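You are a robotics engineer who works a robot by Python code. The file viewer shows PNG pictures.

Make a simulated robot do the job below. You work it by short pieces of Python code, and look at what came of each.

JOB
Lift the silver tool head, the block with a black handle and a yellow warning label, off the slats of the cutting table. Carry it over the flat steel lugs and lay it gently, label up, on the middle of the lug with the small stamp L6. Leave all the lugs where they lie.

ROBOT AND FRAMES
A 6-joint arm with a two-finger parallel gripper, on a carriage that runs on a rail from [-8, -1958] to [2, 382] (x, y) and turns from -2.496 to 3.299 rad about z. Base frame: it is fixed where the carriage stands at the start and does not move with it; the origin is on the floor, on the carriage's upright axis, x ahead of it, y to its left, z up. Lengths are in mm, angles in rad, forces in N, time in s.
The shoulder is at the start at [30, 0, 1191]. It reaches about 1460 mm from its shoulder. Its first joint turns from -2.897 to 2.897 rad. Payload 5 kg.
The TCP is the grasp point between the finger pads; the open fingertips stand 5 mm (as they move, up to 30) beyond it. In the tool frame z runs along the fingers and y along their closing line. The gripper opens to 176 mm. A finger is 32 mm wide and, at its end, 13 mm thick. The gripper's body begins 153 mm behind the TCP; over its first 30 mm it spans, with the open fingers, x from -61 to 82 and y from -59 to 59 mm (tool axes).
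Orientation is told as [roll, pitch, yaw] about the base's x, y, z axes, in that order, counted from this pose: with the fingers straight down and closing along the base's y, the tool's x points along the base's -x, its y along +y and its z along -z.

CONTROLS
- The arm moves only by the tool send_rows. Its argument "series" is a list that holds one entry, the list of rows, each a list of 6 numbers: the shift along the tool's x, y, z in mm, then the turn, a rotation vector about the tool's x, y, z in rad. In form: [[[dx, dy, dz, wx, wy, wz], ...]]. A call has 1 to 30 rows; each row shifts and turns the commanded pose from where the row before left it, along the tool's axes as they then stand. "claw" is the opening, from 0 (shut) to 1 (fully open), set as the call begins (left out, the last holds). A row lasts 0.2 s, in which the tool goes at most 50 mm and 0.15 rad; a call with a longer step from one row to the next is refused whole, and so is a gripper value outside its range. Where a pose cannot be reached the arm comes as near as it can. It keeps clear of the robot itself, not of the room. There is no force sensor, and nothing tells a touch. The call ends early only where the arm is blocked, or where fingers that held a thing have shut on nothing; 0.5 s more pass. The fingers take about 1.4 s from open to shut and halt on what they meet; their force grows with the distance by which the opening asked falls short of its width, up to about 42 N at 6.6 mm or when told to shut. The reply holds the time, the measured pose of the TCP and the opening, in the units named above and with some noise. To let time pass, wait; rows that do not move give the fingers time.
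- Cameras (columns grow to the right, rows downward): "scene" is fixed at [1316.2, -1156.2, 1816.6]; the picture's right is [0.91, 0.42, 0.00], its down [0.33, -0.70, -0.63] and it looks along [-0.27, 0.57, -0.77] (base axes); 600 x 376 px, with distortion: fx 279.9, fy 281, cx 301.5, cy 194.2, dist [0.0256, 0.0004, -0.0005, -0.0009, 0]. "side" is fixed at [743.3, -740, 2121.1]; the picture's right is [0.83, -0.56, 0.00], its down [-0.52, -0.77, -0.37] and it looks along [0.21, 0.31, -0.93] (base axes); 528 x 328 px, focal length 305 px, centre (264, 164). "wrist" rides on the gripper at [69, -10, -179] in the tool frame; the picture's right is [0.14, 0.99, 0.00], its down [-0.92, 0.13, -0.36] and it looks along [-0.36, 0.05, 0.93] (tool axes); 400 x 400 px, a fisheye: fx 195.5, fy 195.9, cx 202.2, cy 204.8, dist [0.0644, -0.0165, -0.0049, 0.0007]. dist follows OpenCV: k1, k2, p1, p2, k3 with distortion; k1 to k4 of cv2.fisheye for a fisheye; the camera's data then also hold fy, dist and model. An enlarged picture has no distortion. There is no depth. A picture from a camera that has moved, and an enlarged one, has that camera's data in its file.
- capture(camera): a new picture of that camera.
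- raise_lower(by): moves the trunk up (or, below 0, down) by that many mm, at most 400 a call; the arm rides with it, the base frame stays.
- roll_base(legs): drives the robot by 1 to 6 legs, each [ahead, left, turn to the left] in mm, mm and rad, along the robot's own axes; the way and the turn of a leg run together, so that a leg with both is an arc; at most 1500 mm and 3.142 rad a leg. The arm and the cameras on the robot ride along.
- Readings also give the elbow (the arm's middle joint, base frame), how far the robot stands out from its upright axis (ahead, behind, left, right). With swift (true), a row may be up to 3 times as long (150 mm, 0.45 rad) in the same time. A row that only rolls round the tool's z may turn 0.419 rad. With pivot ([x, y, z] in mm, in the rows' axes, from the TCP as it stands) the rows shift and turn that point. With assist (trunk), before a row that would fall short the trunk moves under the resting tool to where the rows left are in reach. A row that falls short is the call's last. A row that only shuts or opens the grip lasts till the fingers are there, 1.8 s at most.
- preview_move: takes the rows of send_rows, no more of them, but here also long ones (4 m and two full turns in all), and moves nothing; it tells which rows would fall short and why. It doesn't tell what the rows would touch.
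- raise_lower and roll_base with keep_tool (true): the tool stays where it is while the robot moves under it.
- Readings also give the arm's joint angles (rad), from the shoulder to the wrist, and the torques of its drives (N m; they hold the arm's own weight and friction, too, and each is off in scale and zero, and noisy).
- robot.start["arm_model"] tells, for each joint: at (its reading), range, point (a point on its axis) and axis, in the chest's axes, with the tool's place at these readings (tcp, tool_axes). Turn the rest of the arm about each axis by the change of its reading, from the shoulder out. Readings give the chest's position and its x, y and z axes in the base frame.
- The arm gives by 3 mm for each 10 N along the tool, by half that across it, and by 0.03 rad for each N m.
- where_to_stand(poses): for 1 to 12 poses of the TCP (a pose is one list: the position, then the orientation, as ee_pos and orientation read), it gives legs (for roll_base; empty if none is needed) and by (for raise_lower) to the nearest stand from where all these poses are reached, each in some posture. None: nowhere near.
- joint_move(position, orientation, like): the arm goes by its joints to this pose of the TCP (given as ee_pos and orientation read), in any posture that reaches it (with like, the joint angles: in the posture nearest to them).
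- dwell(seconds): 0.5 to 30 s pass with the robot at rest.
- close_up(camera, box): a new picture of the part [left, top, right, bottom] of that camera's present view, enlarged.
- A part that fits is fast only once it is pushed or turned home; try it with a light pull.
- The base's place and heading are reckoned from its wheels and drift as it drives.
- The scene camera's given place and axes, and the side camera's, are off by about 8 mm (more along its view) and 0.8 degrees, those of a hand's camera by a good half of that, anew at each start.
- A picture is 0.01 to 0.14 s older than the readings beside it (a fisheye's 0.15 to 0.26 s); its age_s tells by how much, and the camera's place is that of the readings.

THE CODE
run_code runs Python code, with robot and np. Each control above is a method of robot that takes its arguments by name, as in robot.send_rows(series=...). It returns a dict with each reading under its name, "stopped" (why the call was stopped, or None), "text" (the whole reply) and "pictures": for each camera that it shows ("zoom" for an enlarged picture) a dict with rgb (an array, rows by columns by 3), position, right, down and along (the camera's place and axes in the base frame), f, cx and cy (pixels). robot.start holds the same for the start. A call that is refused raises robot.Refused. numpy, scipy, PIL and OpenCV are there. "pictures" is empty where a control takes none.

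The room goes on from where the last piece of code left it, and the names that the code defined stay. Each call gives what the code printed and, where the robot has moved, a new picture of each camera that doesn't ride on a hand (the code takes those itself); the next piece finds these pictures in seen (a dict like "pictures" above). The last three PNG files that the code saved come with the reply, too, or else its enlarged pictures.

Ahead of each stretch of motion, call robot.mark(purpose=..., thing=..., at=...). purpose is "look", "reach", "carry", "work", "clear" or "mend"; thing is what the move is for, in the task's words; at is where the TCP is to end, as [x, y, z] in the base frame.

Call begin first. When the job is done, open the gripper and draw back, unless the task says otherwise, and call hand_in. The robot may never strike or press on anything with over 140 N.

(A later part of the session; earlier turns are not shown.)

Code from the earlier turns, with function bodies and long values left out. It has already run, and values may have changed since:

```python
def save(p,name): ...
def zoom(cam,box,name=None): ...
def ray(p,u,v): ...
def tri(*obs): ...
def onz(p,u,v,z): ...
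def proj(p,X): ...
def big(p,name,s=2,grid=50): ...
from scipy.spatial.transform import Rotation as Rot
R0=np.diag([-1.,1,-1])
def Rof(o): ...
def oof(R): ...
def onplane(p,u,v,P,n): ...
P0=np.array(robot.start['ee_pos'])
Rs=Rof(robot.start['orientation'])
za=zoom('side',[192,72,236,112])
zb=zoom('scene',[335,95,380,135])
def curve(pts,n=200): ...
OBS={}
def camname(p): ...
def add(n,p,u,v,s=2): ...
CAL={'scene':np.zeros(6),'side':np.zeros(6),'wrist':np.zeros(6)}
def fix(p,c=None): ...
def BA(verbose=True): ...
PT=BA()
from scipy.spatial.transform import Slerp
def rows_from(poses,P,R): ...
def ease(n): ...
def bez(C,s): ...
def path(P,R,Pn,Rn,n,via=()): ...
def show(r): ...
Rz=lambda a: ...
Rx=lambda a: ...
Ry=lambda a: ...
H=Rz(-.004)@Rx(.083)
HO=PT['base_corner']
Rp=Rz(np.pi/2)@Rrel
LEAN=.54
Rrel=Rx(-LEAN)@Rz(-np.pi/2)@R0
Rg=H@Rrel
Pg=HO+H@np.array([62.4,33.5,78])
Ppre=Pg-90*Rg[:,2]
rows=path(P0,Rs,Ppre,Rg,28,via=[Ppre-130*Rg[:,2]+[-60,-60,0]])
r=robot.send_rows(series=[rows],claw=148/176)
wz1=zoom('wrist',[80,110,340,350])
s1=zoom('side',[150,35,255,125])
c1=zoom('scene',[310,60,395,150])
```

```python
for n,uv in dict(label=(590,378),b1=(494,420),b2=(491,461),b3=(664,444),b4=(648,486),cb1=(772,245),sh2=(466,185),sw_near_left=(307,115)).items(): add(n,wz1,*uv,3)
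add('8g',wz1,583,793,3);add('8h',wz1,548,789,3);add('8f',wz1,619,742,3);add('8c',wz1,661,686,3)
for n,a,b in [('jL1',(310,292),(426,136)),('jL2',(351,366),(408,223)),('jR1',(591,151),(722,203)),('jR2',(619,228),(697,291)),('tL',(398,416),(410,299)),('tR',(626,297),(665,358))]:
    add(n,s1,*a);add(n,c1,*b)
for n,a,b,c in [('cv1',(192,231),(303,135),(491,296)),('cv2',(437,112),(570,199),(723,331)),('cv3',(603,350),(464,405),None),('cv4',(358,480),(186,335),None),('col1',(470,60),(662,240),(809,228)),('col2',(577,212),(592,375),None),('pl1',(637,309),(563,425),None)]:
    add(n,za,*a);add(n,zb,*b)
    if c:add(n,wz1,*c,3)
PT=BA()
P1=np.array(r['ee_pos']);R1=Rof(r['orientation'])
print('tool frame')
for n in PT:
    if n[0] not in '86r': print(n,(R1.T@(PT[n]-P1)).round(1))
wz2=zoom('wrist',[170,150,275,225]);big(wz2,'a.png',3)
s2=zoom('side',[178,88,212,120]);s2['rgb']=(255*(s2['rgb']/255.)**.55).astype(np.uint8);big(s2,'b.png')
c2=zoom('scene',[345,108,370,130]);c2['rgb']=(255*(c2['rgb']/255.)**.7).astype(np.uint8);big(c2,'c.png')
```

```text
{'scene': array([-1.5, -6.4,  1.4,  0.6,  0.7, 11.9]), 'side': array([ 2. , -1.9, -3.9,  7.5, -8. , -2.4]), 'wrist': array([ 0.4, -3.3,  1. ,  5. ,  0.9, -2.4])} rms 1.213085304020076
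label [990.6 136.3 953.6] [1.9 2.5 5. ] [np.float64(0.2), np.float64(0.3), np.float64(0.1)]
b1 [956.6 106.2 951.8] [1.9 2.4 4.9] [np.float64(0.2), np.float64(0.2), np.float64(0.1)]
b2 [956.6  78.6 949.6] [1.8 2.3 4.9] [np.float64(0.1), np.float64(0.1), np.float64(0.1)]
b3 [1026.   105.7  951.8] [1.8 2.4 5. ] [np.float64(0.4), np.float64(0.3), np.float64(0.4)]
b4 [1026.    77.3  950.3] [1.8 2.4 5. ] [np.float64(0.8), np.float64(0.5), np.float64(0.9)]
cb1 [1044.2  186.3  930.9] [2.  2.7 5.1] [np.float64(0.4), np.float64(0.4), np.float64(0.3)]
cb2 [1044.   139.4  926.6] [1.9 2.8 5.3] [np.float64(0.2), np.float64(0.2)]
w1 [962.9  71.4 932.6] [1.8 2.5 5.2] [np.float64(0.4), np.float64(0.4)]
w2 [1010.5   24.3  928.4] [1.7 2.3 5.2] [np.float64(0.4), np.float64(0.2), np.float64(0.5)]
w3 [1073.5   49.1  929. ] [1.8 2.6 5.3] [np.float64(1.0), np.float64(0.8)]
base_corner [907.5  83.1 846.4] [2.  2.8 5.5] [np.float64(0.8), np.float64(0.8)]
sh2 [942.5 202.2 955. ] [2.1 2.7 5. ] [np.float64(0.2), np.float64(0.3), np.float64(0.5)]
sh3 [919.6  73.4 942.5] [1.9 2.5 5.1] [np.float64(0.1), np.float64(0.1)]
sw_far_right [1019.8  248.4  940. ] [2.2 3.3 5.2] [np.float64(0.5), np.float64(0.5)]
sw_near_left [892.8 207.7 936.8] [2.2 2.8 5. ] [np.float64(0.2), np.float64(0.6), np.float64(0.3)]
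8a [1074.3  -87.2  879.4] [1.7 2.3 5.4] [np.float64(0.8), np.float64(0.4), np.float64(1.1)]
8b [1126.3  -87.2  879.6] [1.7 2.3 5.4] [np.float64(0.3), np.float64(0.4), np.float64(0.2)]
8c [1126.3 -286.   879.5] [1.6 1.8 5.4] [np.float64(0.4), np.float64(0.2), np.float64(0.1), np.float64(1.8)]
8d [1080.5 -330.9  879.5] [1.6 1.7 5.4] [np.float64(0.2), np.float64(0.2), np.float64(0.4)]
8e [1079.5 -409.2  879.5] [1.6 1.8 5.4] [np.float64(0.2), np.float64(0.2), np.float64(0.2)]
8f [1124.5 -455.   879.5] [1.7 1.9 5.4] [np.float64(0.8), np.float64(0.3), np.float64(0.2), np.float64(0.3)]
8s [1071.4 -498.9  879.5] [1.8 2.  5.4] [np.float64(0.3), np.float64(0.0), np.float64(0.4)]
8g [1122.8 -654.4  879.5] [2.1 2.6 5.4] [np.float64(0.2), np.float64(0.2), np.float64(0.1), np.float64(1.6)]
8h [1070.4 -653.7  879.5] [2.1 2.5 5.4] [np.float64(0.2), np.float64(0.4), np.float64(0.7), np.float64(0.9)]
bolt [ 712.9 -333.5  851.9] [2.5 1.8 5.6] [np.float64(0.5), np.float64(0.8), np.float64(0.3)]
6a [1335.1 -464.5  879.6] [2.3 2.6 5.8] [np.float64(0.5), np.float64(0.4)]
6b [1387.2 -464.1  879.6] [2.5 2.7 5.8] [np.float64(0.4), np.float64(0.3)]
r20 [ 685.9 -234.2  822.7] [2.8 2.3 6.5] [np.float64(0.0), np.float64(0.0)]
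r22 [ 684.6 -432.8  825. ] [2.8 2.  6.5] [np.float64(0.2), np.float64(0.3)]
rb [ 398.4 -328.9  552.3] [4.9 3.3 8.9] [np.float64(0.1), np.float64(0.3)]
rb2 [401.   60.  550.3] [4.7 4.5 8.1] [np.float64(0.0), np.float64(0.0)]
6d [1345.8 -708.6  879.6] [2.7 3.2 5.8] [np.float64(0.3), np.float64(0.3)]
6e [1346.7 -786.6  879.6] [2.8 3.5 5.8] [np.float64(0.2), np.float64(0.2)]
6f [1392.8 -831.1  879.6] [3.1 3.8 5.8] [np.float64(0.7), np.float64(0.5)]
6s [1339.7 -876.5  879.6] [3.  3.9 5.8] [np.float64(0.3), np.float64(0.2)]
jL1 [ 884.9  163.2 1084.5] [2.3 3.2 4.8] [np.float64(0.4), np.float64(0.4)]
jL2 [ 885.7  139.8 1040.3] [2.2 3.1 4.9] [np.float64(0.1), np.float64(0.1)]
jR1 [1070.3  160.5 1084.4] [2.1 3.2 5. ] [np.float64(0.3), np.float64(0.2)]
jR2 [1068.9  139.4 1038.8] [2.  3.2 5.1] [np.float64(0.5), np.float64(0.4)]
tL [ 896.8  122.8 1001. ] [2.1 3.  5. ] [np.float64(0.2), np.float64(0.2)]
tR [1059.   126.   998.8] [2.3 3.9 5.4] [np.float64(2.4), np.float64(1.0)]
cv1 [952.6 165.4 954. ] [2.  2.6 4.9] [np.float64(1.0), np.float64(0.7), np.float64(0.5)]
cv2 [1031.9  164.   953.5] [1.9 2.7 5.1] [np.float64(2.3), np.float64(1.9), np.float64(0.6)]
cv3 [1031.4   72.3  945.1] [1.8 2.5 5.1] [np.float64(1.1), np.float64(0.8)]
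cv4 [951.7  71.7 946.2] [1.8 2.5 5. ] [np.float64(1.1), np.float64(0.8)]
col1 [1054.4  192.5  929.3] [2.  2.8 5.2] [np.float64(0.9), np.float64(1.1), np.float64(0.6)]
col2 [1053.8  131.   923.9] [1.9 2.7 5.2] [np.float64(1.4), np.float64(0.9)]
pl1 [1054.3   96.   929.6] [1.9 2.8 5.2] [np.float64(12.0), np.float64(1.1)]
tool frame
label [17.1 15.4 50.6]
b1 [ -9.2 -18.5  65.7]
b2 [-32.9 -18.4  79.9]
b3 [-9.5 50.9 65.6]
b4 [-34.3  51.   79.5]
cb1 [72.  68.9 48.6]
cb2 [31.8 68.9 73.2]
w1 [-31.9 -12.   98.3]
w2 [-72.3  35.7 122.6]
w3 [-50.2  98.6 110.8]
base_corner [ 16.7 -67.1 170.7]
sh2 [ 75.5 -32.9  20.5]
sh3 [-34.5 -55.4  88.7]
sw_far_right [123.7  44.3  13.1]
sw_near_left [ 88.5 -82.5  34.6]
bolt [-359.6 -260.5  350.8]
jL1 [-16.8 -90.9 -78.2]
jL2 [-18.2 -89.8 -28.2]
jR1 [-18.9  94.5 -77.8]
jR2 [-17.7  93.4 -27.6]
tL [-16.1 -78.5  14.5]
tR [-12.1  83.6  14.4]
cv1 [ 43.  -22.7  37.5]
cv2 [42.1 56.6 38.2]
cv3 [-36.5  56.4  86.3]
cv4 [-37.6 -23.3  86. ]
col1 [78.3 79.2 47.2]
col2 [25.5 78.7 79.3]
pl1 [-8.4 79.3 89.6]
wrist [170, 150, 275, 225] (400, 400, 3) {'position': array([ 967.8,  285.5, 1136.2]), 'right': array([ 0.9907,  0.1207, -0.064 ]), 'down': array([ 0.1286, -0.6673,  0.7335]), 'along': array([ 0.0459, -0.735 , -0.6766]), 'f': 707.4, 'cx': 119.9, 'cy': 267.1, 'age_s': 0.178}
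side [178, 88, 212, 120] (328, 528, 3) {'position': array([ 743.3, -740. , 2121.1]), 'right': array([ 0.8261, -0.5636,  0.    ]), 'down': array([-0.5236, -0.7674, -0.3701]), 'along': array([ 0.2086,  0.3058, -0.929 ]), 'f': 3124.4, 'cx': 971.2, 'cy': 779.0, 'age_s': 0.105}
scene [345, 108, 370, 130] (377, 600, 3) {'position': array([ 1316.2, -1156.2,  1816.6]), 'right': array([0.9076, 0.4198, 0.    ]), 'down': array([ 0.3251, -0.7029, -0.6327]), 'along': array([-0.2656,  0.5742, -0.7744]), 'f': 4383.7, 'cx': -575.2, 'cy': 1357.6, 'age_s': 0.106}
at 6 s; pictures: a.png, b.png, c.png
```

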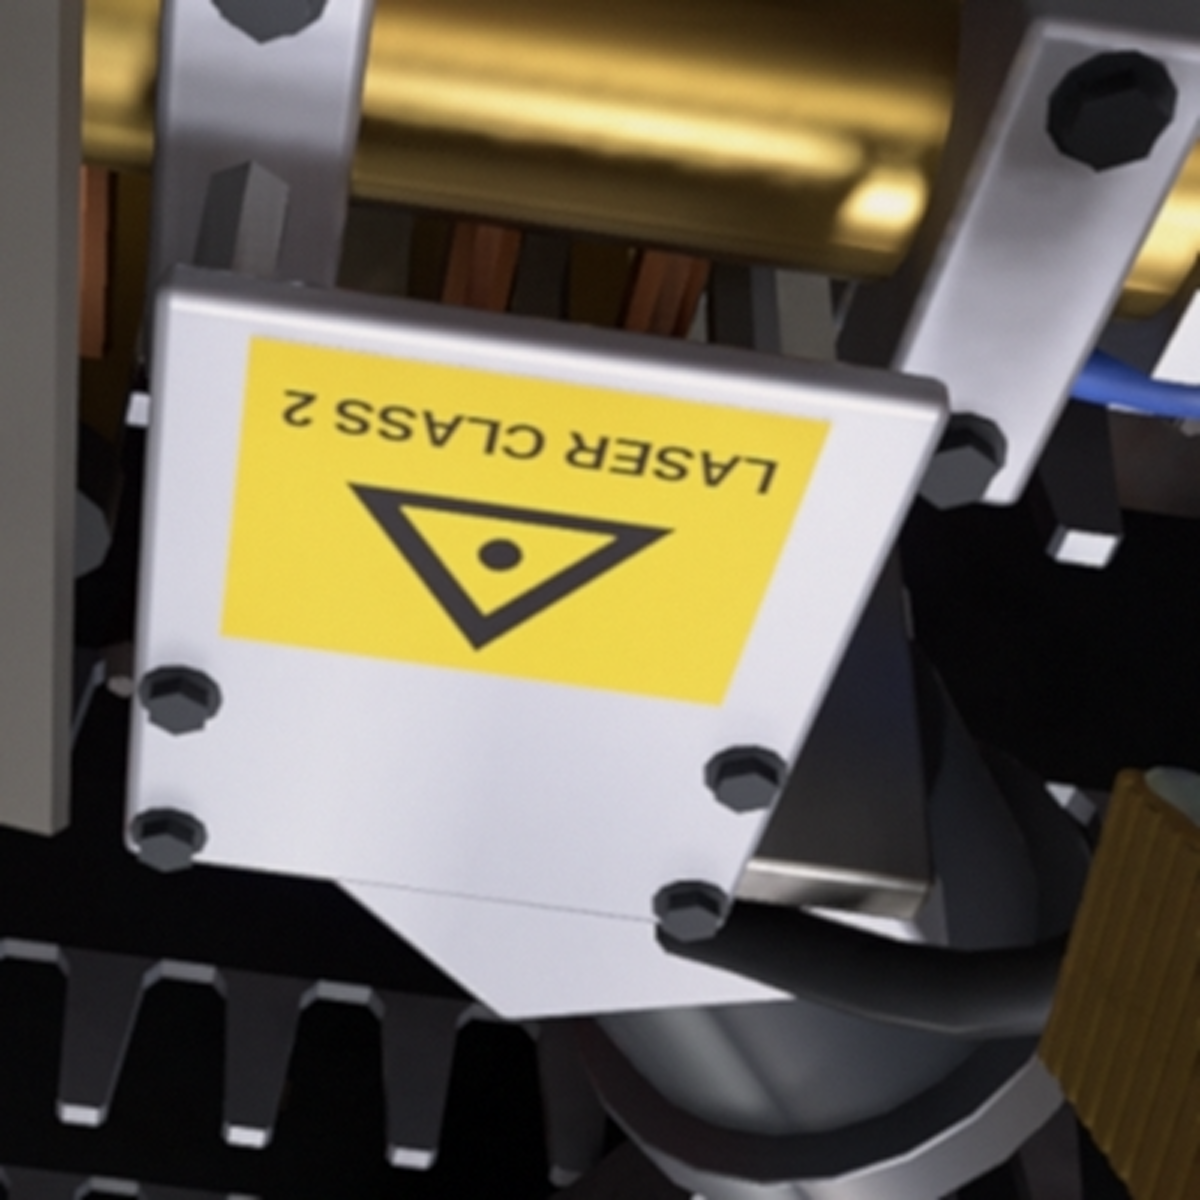

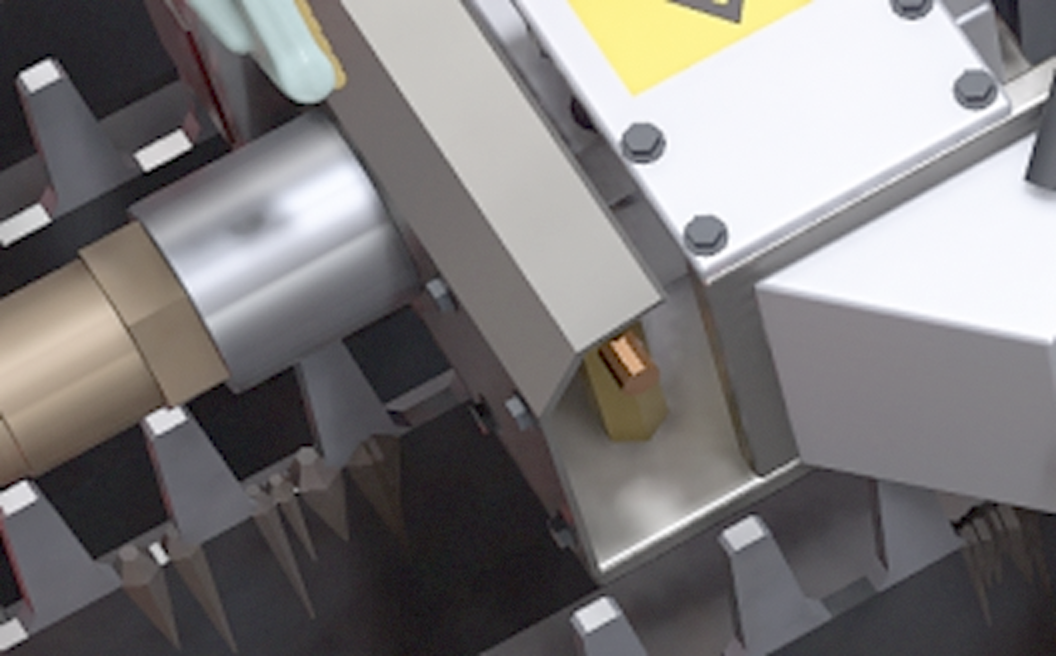

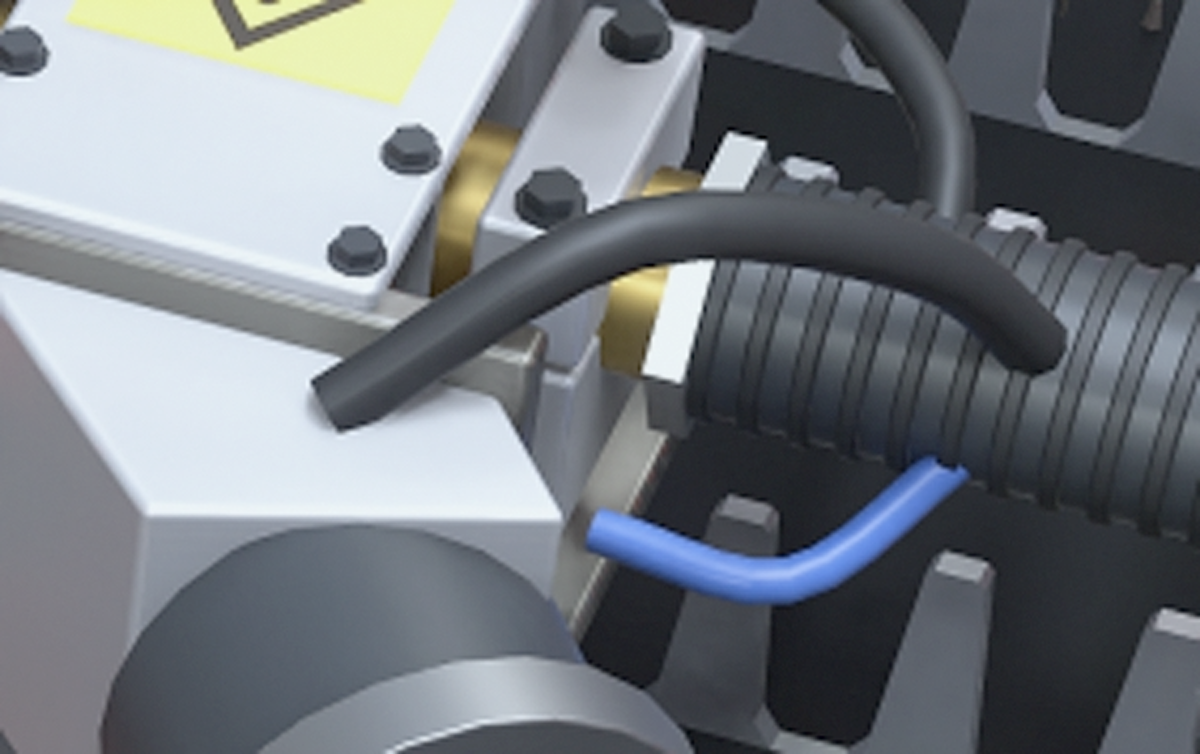

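```python
del OBS['pl1'];del OBS['tR']
add('pl_in',wz2,930,882,3);add('pl_in',c2,546,333)
add('pl_out',wz2,920,919,3);add('pl_out',c2,532,357)
add('col2',wz2,1014,502,3)
for n,uv in dict(label=(500,554),b1=(180,712),b2=(168,850),b3=(745,792),b4=(690,922),cb1=(1107,135),cb2=(955,480)).items(): add(n,wz2,*uv,3)
PT=BA(False)
T=lambda X:(R1.T@(np.array(X)-P1)).round(1)
for n in ['label','b1','b2','b3','b4','cv2','cv3','col2','pl_in','pl_out','base_corner','sh3','jL1','jL2','jR1','jR2','tL']: print(n,PT[n].round(1),T(PT[n]))
fw=fix(wz1)
for n,uv,y in [('L2',(183,409),T(PT['jL2'])[1]),('L1',(25,492),T(PT['jL1'])[1]),('R2',(897,505),T(PT['jR2'])[1]),('R1',(1040,622),T(PT['jR1'])[1]),('tl+',(318,380),-72.5),('tl-',(318,470),-72.5),('tr+',(778,447),75.5),('tr-',(753,522),75.5)]:
    print(n,T(onplane(fw,uv[0]/3,uv[1]/3,P1+R1[:,1]*y,R1[:,1])))
for n,uv in [('bend',(541,415)),('boltA',(520,408)),('boltB',(441,292))]:
    X=onplane(fix(s2),uv[0]/2,uv[1]/2,PT['base_corner']-[0 if n=='bend' else 2,0,0],np.array([1.,0,0]));print(n,X.round(1),T(X))
for a,b in [('b2','b1'),('b4','b3'),('cb2','cb1'),('b1','b3'),('b2','b4'),('sh3','sh2')]:
    d=PT[b]-PT[a];print(a,b,(d/np.linalg.norm(d)).round(3))
print(CAL,PT['6d'])
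```

```text
label [990.1 136.5 954. ] [17.1 14.9 50.2]
b1 [956.5 105.  953.5] [-11.  -18.6  64.7]
b2 [956.4  77.3 951.5] [-34.9 -18.6  78.7]
b3 [1025.8  104.5  953.7] [-11.4  50.7  64.4]
b4 [1025.7   76.7  951.6] [-35.4  50.7  78.6]
cv2 [1031.6  163.9  953.9] [41.8 56.3 38. ]
cv3 [1031.1   71.8  946.5] [-37.6  56.1  85.4]
col2 [1053.9  131.3  924.7] [25.4 78.8 78.5]
pl_in [1058.4   80.6  942.4] [-27.9  83.5  85. ]
pl_out [1058.7   73.1  942.7] [-34.7  83.8  88. ]
base_corner [907.4  82.6 847.4] [ 15.8 -67.2 170. ]
sh3 [919.4  72.7 943.7] [-35.6 -55.6  88. ]
jL1 [ 884.5  162.2 1085.7] [-18.2 -91.2 -78.9]
jL2 [ 885.4  139.  1041.4] [-19.5 -90.1 -28.9]
jR1 [1069.7  159.6 1085.9] [-20.5  94.  -78.7]
jR2 [1068.4  138.6 1040.3] [-19.1  92.9 -28.5]
tL [ 896.6  122.  1002.2] [-17.3 -78.8  13.8]
L2 [ 15.2 -90.1 -29.8]
L1 [ 15.2 -91.2 -78.1]
R2 [ 13.2  92.9 -26. ]
R1 [ 13.4  94.  -76.6]
tl+ [ 13.2 -72.5  14.6]
tl- [-17.9 -72.5  15.6]
tr+ [11.4 75.5 15.4]
tr- [-17.4  75.5  17.9]
bend [907.4  79.8 918.2] [-18.1 -67.4 107.7]
boltA [905.4  89.4 910.4] [ -6.  -69.5 110.5]
boltB [905.4 126.2 911.3] [ 26.6 -69.6  93.4]
b2 b1 [0.002 0.997 0.071]
b4 b3 [0.001 0.997 0.075]
cb2 cb1 [-0.011  0.997  0.074]
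b1 b3 [ 1.    -0.007  0.003]
b2 b4 [ 1.    -0.009  0.001]
sh3 sh2 [0.173 0.981 0.09 ]
{'scene': array([-2.38913848, -8.64065959,  0.8314162 , -0.61251608,  1.50654708,
       10.42271842]), 'side': array([ 2.33371531, -1.89011855, -3.66349596,  7.75451771, -8.1470817 ,
       -3.33993985]), 'wrist': array([ 0.15210053, -3.43405043,  0.94729353,  3.52778635,  0.63989906,
       -3.08594488])} [1345.9125852  -707.96434984  880.96258692]
at 6 s; pictures: none, as the robot has not moved
```

```python
Pg=P1+R1@np.array([8.0,-7.8,86])
rows=path(P1,R1,Pg,R1,10,via=[P1+R1@np.array([8,-7.8,20]),P1+R1@np.array([8,-7.8,45])])
robot.mark(purpose='reach',thing='silver tool head',at=[float(v) for v in Pg])
r=robot.send_rows(series=[rows]);show(r);print(Pg)
wz3=zoom('wrist',[110,100,320,290]);big(wz3,'a.png',3)
s3=zoom('side',[170,64,245,119]);big(s3,'b.png')
c3=zoom('scene',[322,88,382,148]);big(c3,'c.png')
```

```text
time_s: 8.5
ee_pos: [970.4, 113.1, 925.4]
orientation: [-0.006, -0.458, -1.57]
opening: 148.0
joint angles: [-0.271, 1.037, 0.0, 1.211, -0.501, 1.086, 2.124]
joint torques: [7.18, -103.25, -0.73, -12.49, -1.26, 1.36, -0.55]
elbow: [591.9, 154.0, 1484.4]
joints allow a turn about the tool's z of: [0.873, -5.061]
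trunk travel left (down, up): [-158.0, 192.0]
robot x, y, heading: [0.3, -1.2, -0.005]
stands out: [1075.0, 247.0, 612.0, 2189.0]
chest position: [0.4, 1.3, 1191.0]
chest axes: [[1.0, 0.0, -0.0001], [0.0, 1.0, -0.0001], [0.0001, 0.0001, 1.0]] 
stopped: None
[967.21895308 112.57409327 925.95464089]
wrist [110, 100, 320, 290] (400, 400, 3) {'position': array([ 960.7,  255. , 1056.3]), 'right': array([ 0.9905,  0.1212, -0.0645]), 'down': array([ 0.1293, -0.6669,  0.7338]), 'along': array([ 0.046 , -0.7352, -0.6763]), 'f': 309.6, 'cx': 170.3, 'cy': 221.8, 'age_s': 0.169}
side [170, 64, 245, 119] (328, 528, 3) {'position': array([ 743.3, -740. , 2121.1]), 'right': array([ 0.8261, -0.5636,  0.    ]), 'down': array([-0.5236, -0.7674, -0.3701]), 'along': array([ 0.2086,  0.3058, -0.929 ]), 'f': 1817.8, 'cx': 600.9, 'cy': 596.4, 'age_s': 0.129}
scene [322, 88, 382, 148] (377, 600, 3) {'position': array([ 1316.2, -1156.2,  1816.6]), 'right': array([0.9076, 0.4198, 0.    ]), 'down': array([ 0.3251, -0.7029, -0.6327]), 'along': array([-0.2656,  0.5742, -0.7744]), 'f': 1773.9, 'cx': -19.6, 'cy': 667.3, 'age_s': 0.131}
at 8 s; pictures: scene, side, a.png, b.png, c.png
```

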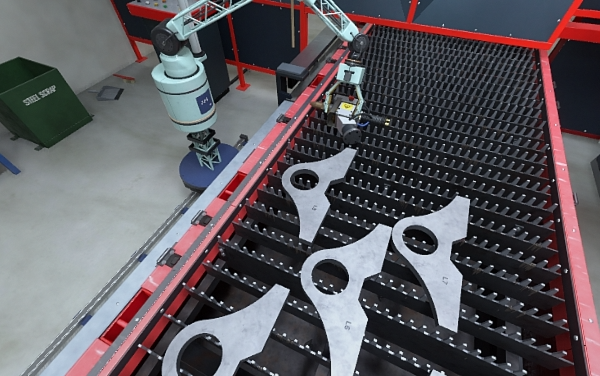

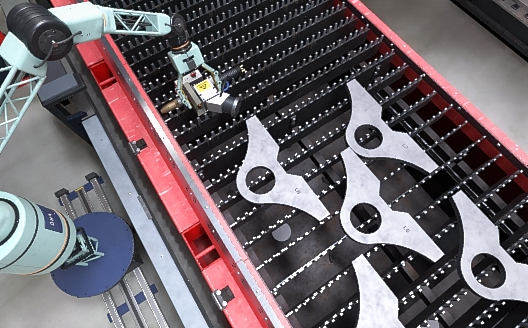

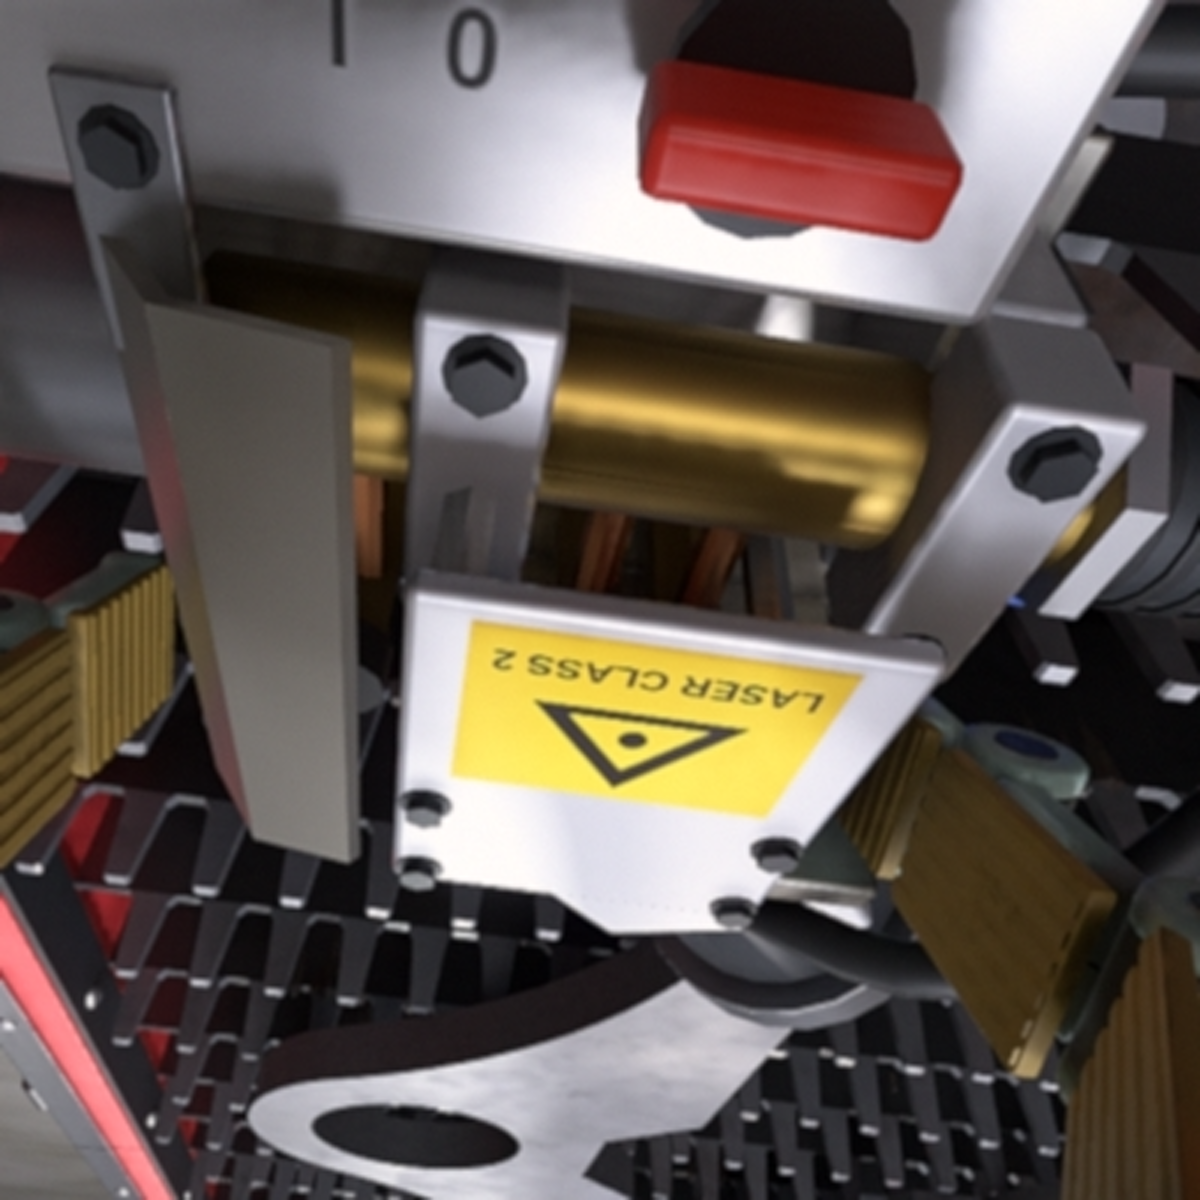

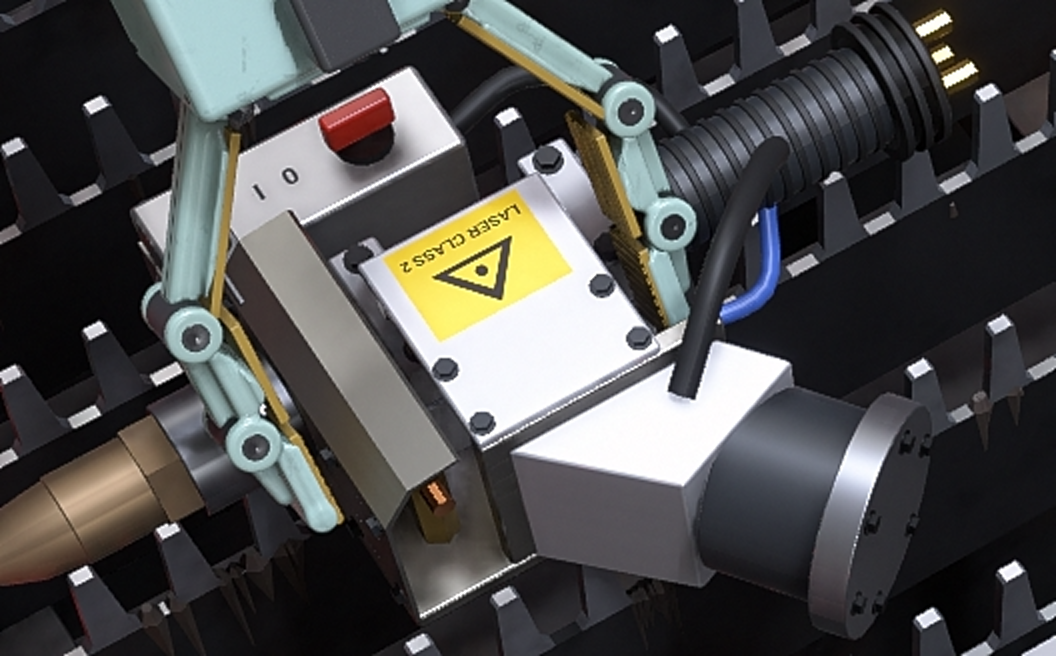

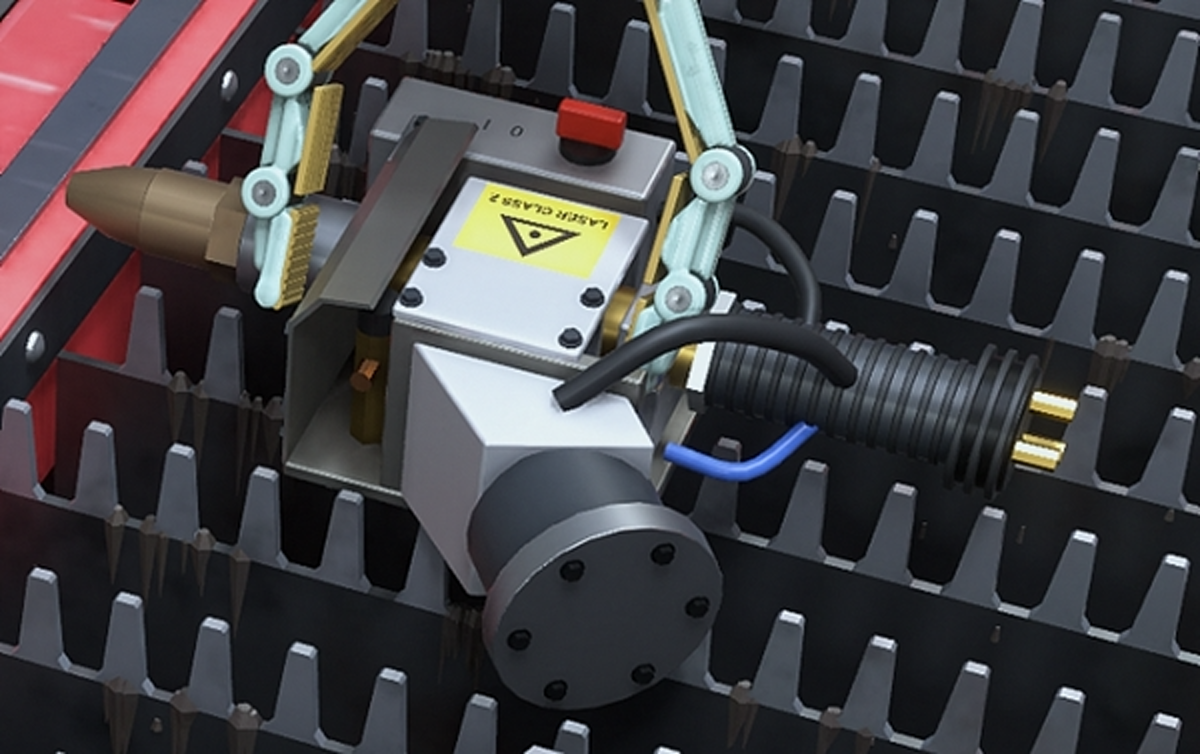

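```python
tq0=r['joint torques']
robot.mark(purpose='reach',thing='silver tool head',at=[float(v) for v in r['ee_pos']])
r=robot.send_rows(series=[[[0,0,0,0,0,0]]],claw=0);show(r)
wz4=zoom('wrist',[110,100,320,290]);big(wz4,'a.png',3)
s4=zoom('side',[170,64,245,119]);big(s4,'b.png')
c4=zoom('scene',[322,88,382,148]);big(c4,'c.png')
```

```text
time_s: 9.8
ee_pos: [968.6, 113.4, 925.0]
orientation: [-0.023, -0.456, -1.57]
opening: 126.1
joint angles: [-0.269, 1.044, 0.0, 1.194, -0.487, 1.112, 2.11]
joint torques: [5.62, -103.75, 0.45, -13.79, 0.08, -0.31, -0.22]
elbow: [592.7, 156.6, 1480.4]
joints allow a turn about the tool's z of: [0.873, -5.061]
trunk travel left (down, up): [-158.0, 192.0]
robot x, y, heading: [0.3, -1.2, -0.005]
stands out: [1064.0, 247.0, 612.0, 2189.0]
chest position: [0.3, 1.1, 1191.0]
chest axes: [[1.0, -0.0001, 0.0], [0.0001, 1.0, 0.0], [0.0, 0.0, 1.0]] 
stopped: None
wrist [110, 100, 320, 290] (400, 400, 3) {'position': array([ 963.6,  255.3, 1055.6]), 'right': array([ 0.9901,  0.1128, -0.0832]), 'down': array([ 0.1377, -0.6699,  0.7296]), 'along': array([ 0.0266, -0.7338, -0.6788]), 'f': 309.6, 'cx': 170.3, 'cy': 221.8, 'age_s': 0.184}
side [170, 64, 245, 119] (328, 528, 3) {'position': array([ 743.3, -740. , 2121.1]), 'right': array([ 0.8261, -0.5636,  0.    ]), 'down': array([-0.5236, -0.7674, -0.3701]), 'along': array([ 0.2086,  0.3058, -0.929 ]), 'f': 1817.8, 'cx': 600.9, 'cy': 596.4, 'age_s': 0.111}
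scene [322, 88, 382, 148] (377, 600, 3) {'position': array([ 1316.2, -1156.2,  1816.6]), 'right': array([0.9076, 0.4198, 0.    ]), 'down': array([ 0.3251, -0.7029, -0.6327]), 'along': array([-0.2656,  0.5742, -0.7744]), 'f': 1773.9, 'cx': -19.6, 'cy': 667.3, 'age_s': 0.113}
at 10 s; pictures: scene, side, a.png, b.png, c.png
```

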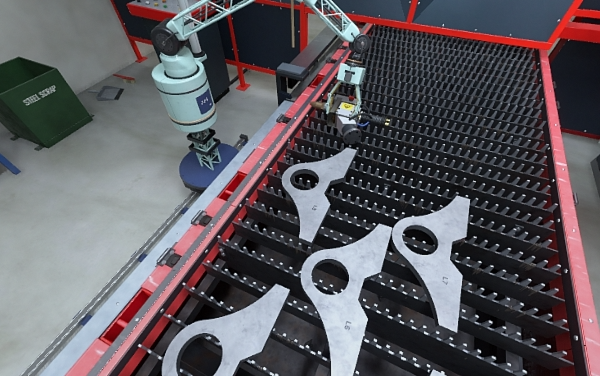

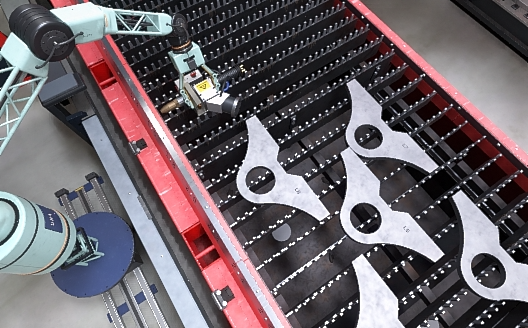

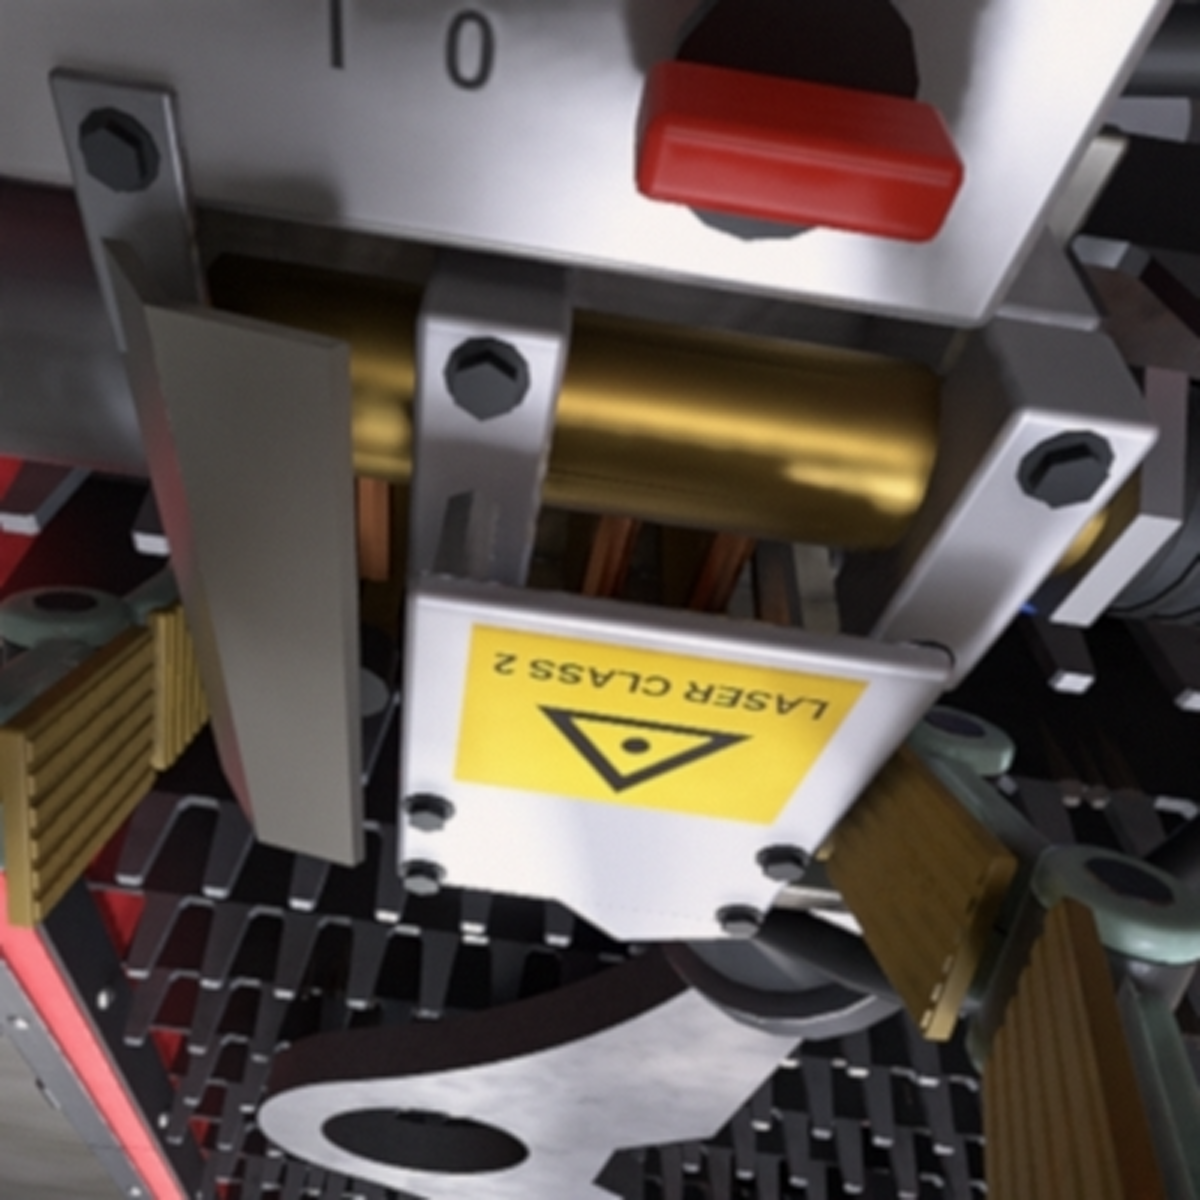

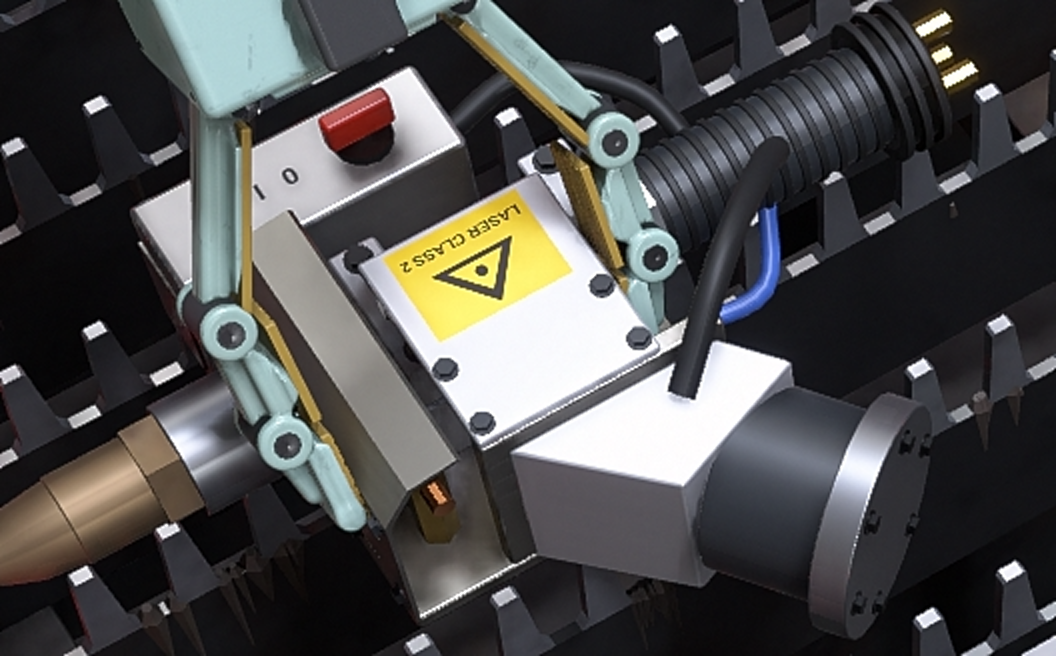

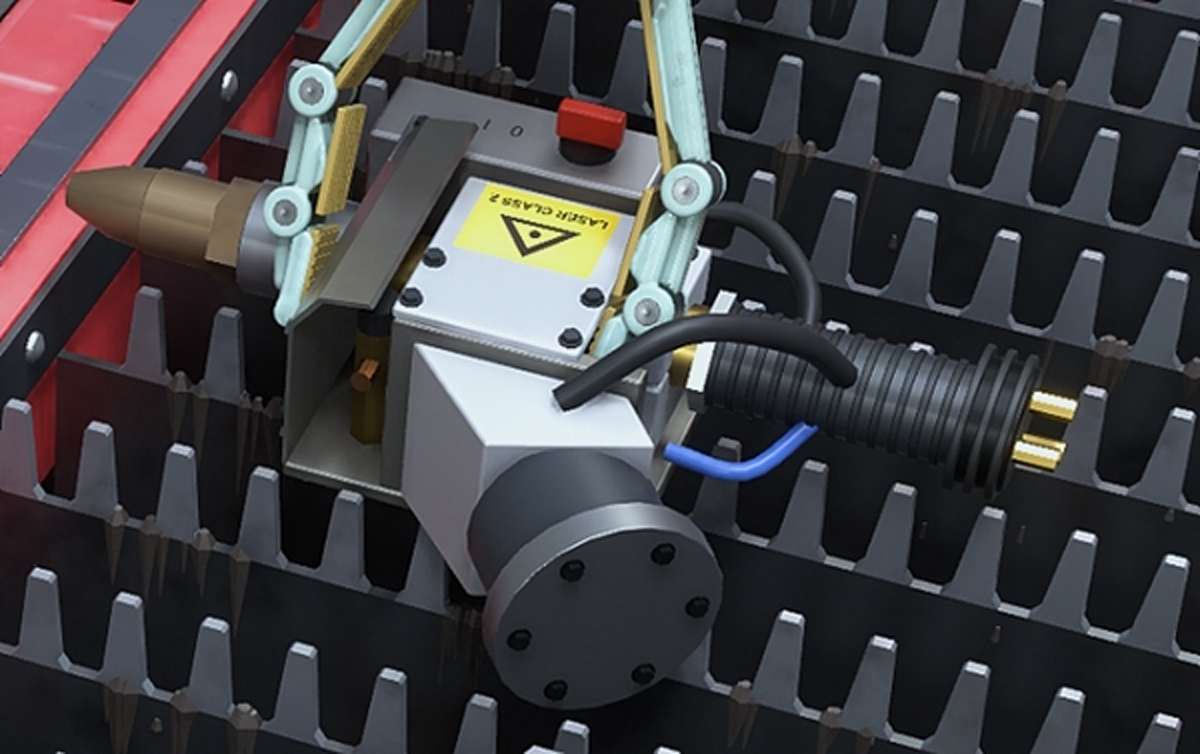

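```python
def cur(): return np.array(r['ee_pos']),Rof(r['orientation'])
P4,R4=cur()
robot.mark(purpose='carry',thing='silver tool head',at=[float(v) for v in P4+[0,0,35]])
r=robot.send_rows(series=[path(P4,R4,P4+[0,0,35],R4,6)]);show(r)
wz5=zoom('wrist',[110,100,320,290]);big(wz5,'a.png',3)
s5=zoom('side',[165,55,250,119]);big(s5,'b.png')
c5=zoom('scene',[322,82,382,146]);big(c5,'c.png')
```

```text
time_s: 11.5
ee_pos: [967.7, 112.4, 948.4]
orientation: [-0.045, -0.455, -1.552]
opening: 125.2
joint angles: [-0.267, 1.021, 0.0, 1.187, -0.475, 1.143, 2.075]
joint torques: [9.3, -142.14, -0.7, -25.44, -7.33, 2.75, -0.17]
elbow: [588.5, 152.7, 1492.3]
joints allow a turn about the tool's z of: [0.873, -5.061]
trunk travel left (down, up): [-158.0, 192.0]
robot x, y, heading: [0.3, -1.2, -0.005]
stands out: [1063.0, 247.0, 612.0, 2189.0]
chest position: [1.3, 0.0, 1190.3]
chest axes: [[1.0, -0.0001, -0.0013], [0.0001, 1.0, -0.0002], [0.0013, 0.0002, 1.0]] 
stopped: None
wrist [110, 100, 320, 290] (400, 400, 3) {'position': array([ 962.6,  252.5, 1079.4]), 'right': array([ 0.9875,  0.1231, -0.0986]), 'down': array([ 0.1559, -0.6684,  0.7273]), 'along': array([ 0.0236, -0.7337, -0.6792]), 'f': 309.6, 'cx': 170.3, 'cy': 221.8, 'age_s': 0.166}
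side [165, 55, 250, 119] (328, 528, 3) {'position': array([ 743.3, -740. , 2121.1]), 'right': array([ 0.8261, -0.5636,  0.    ]), 'down': array([-0.5236, -0.7674, -0.3701]), 'along': array([ 0.2086,  0.3058, -0.929 ]), 'f': 1562.2, 'cx': 553.6, 'cy': 558.6, 'age_s': 0.126}
scene [322, 82, 382, 146] (377, 600, 3) {'position': array([ 1316.2, -1156.2,  1816.6]), 'right': array([0.9076, 0.4198, 0.    ]), 'down': array([ 0.3251, -0.7029, -0.6327]), 'along': array([-0.2656,  0.5742, -0.7744]), 'f': 1662.2, 'cx': 0.8, 'cy': 660.6, 'age_s': 0.127}
at 11 s; pictures: scene, side, a.png, b.png, c.png
```

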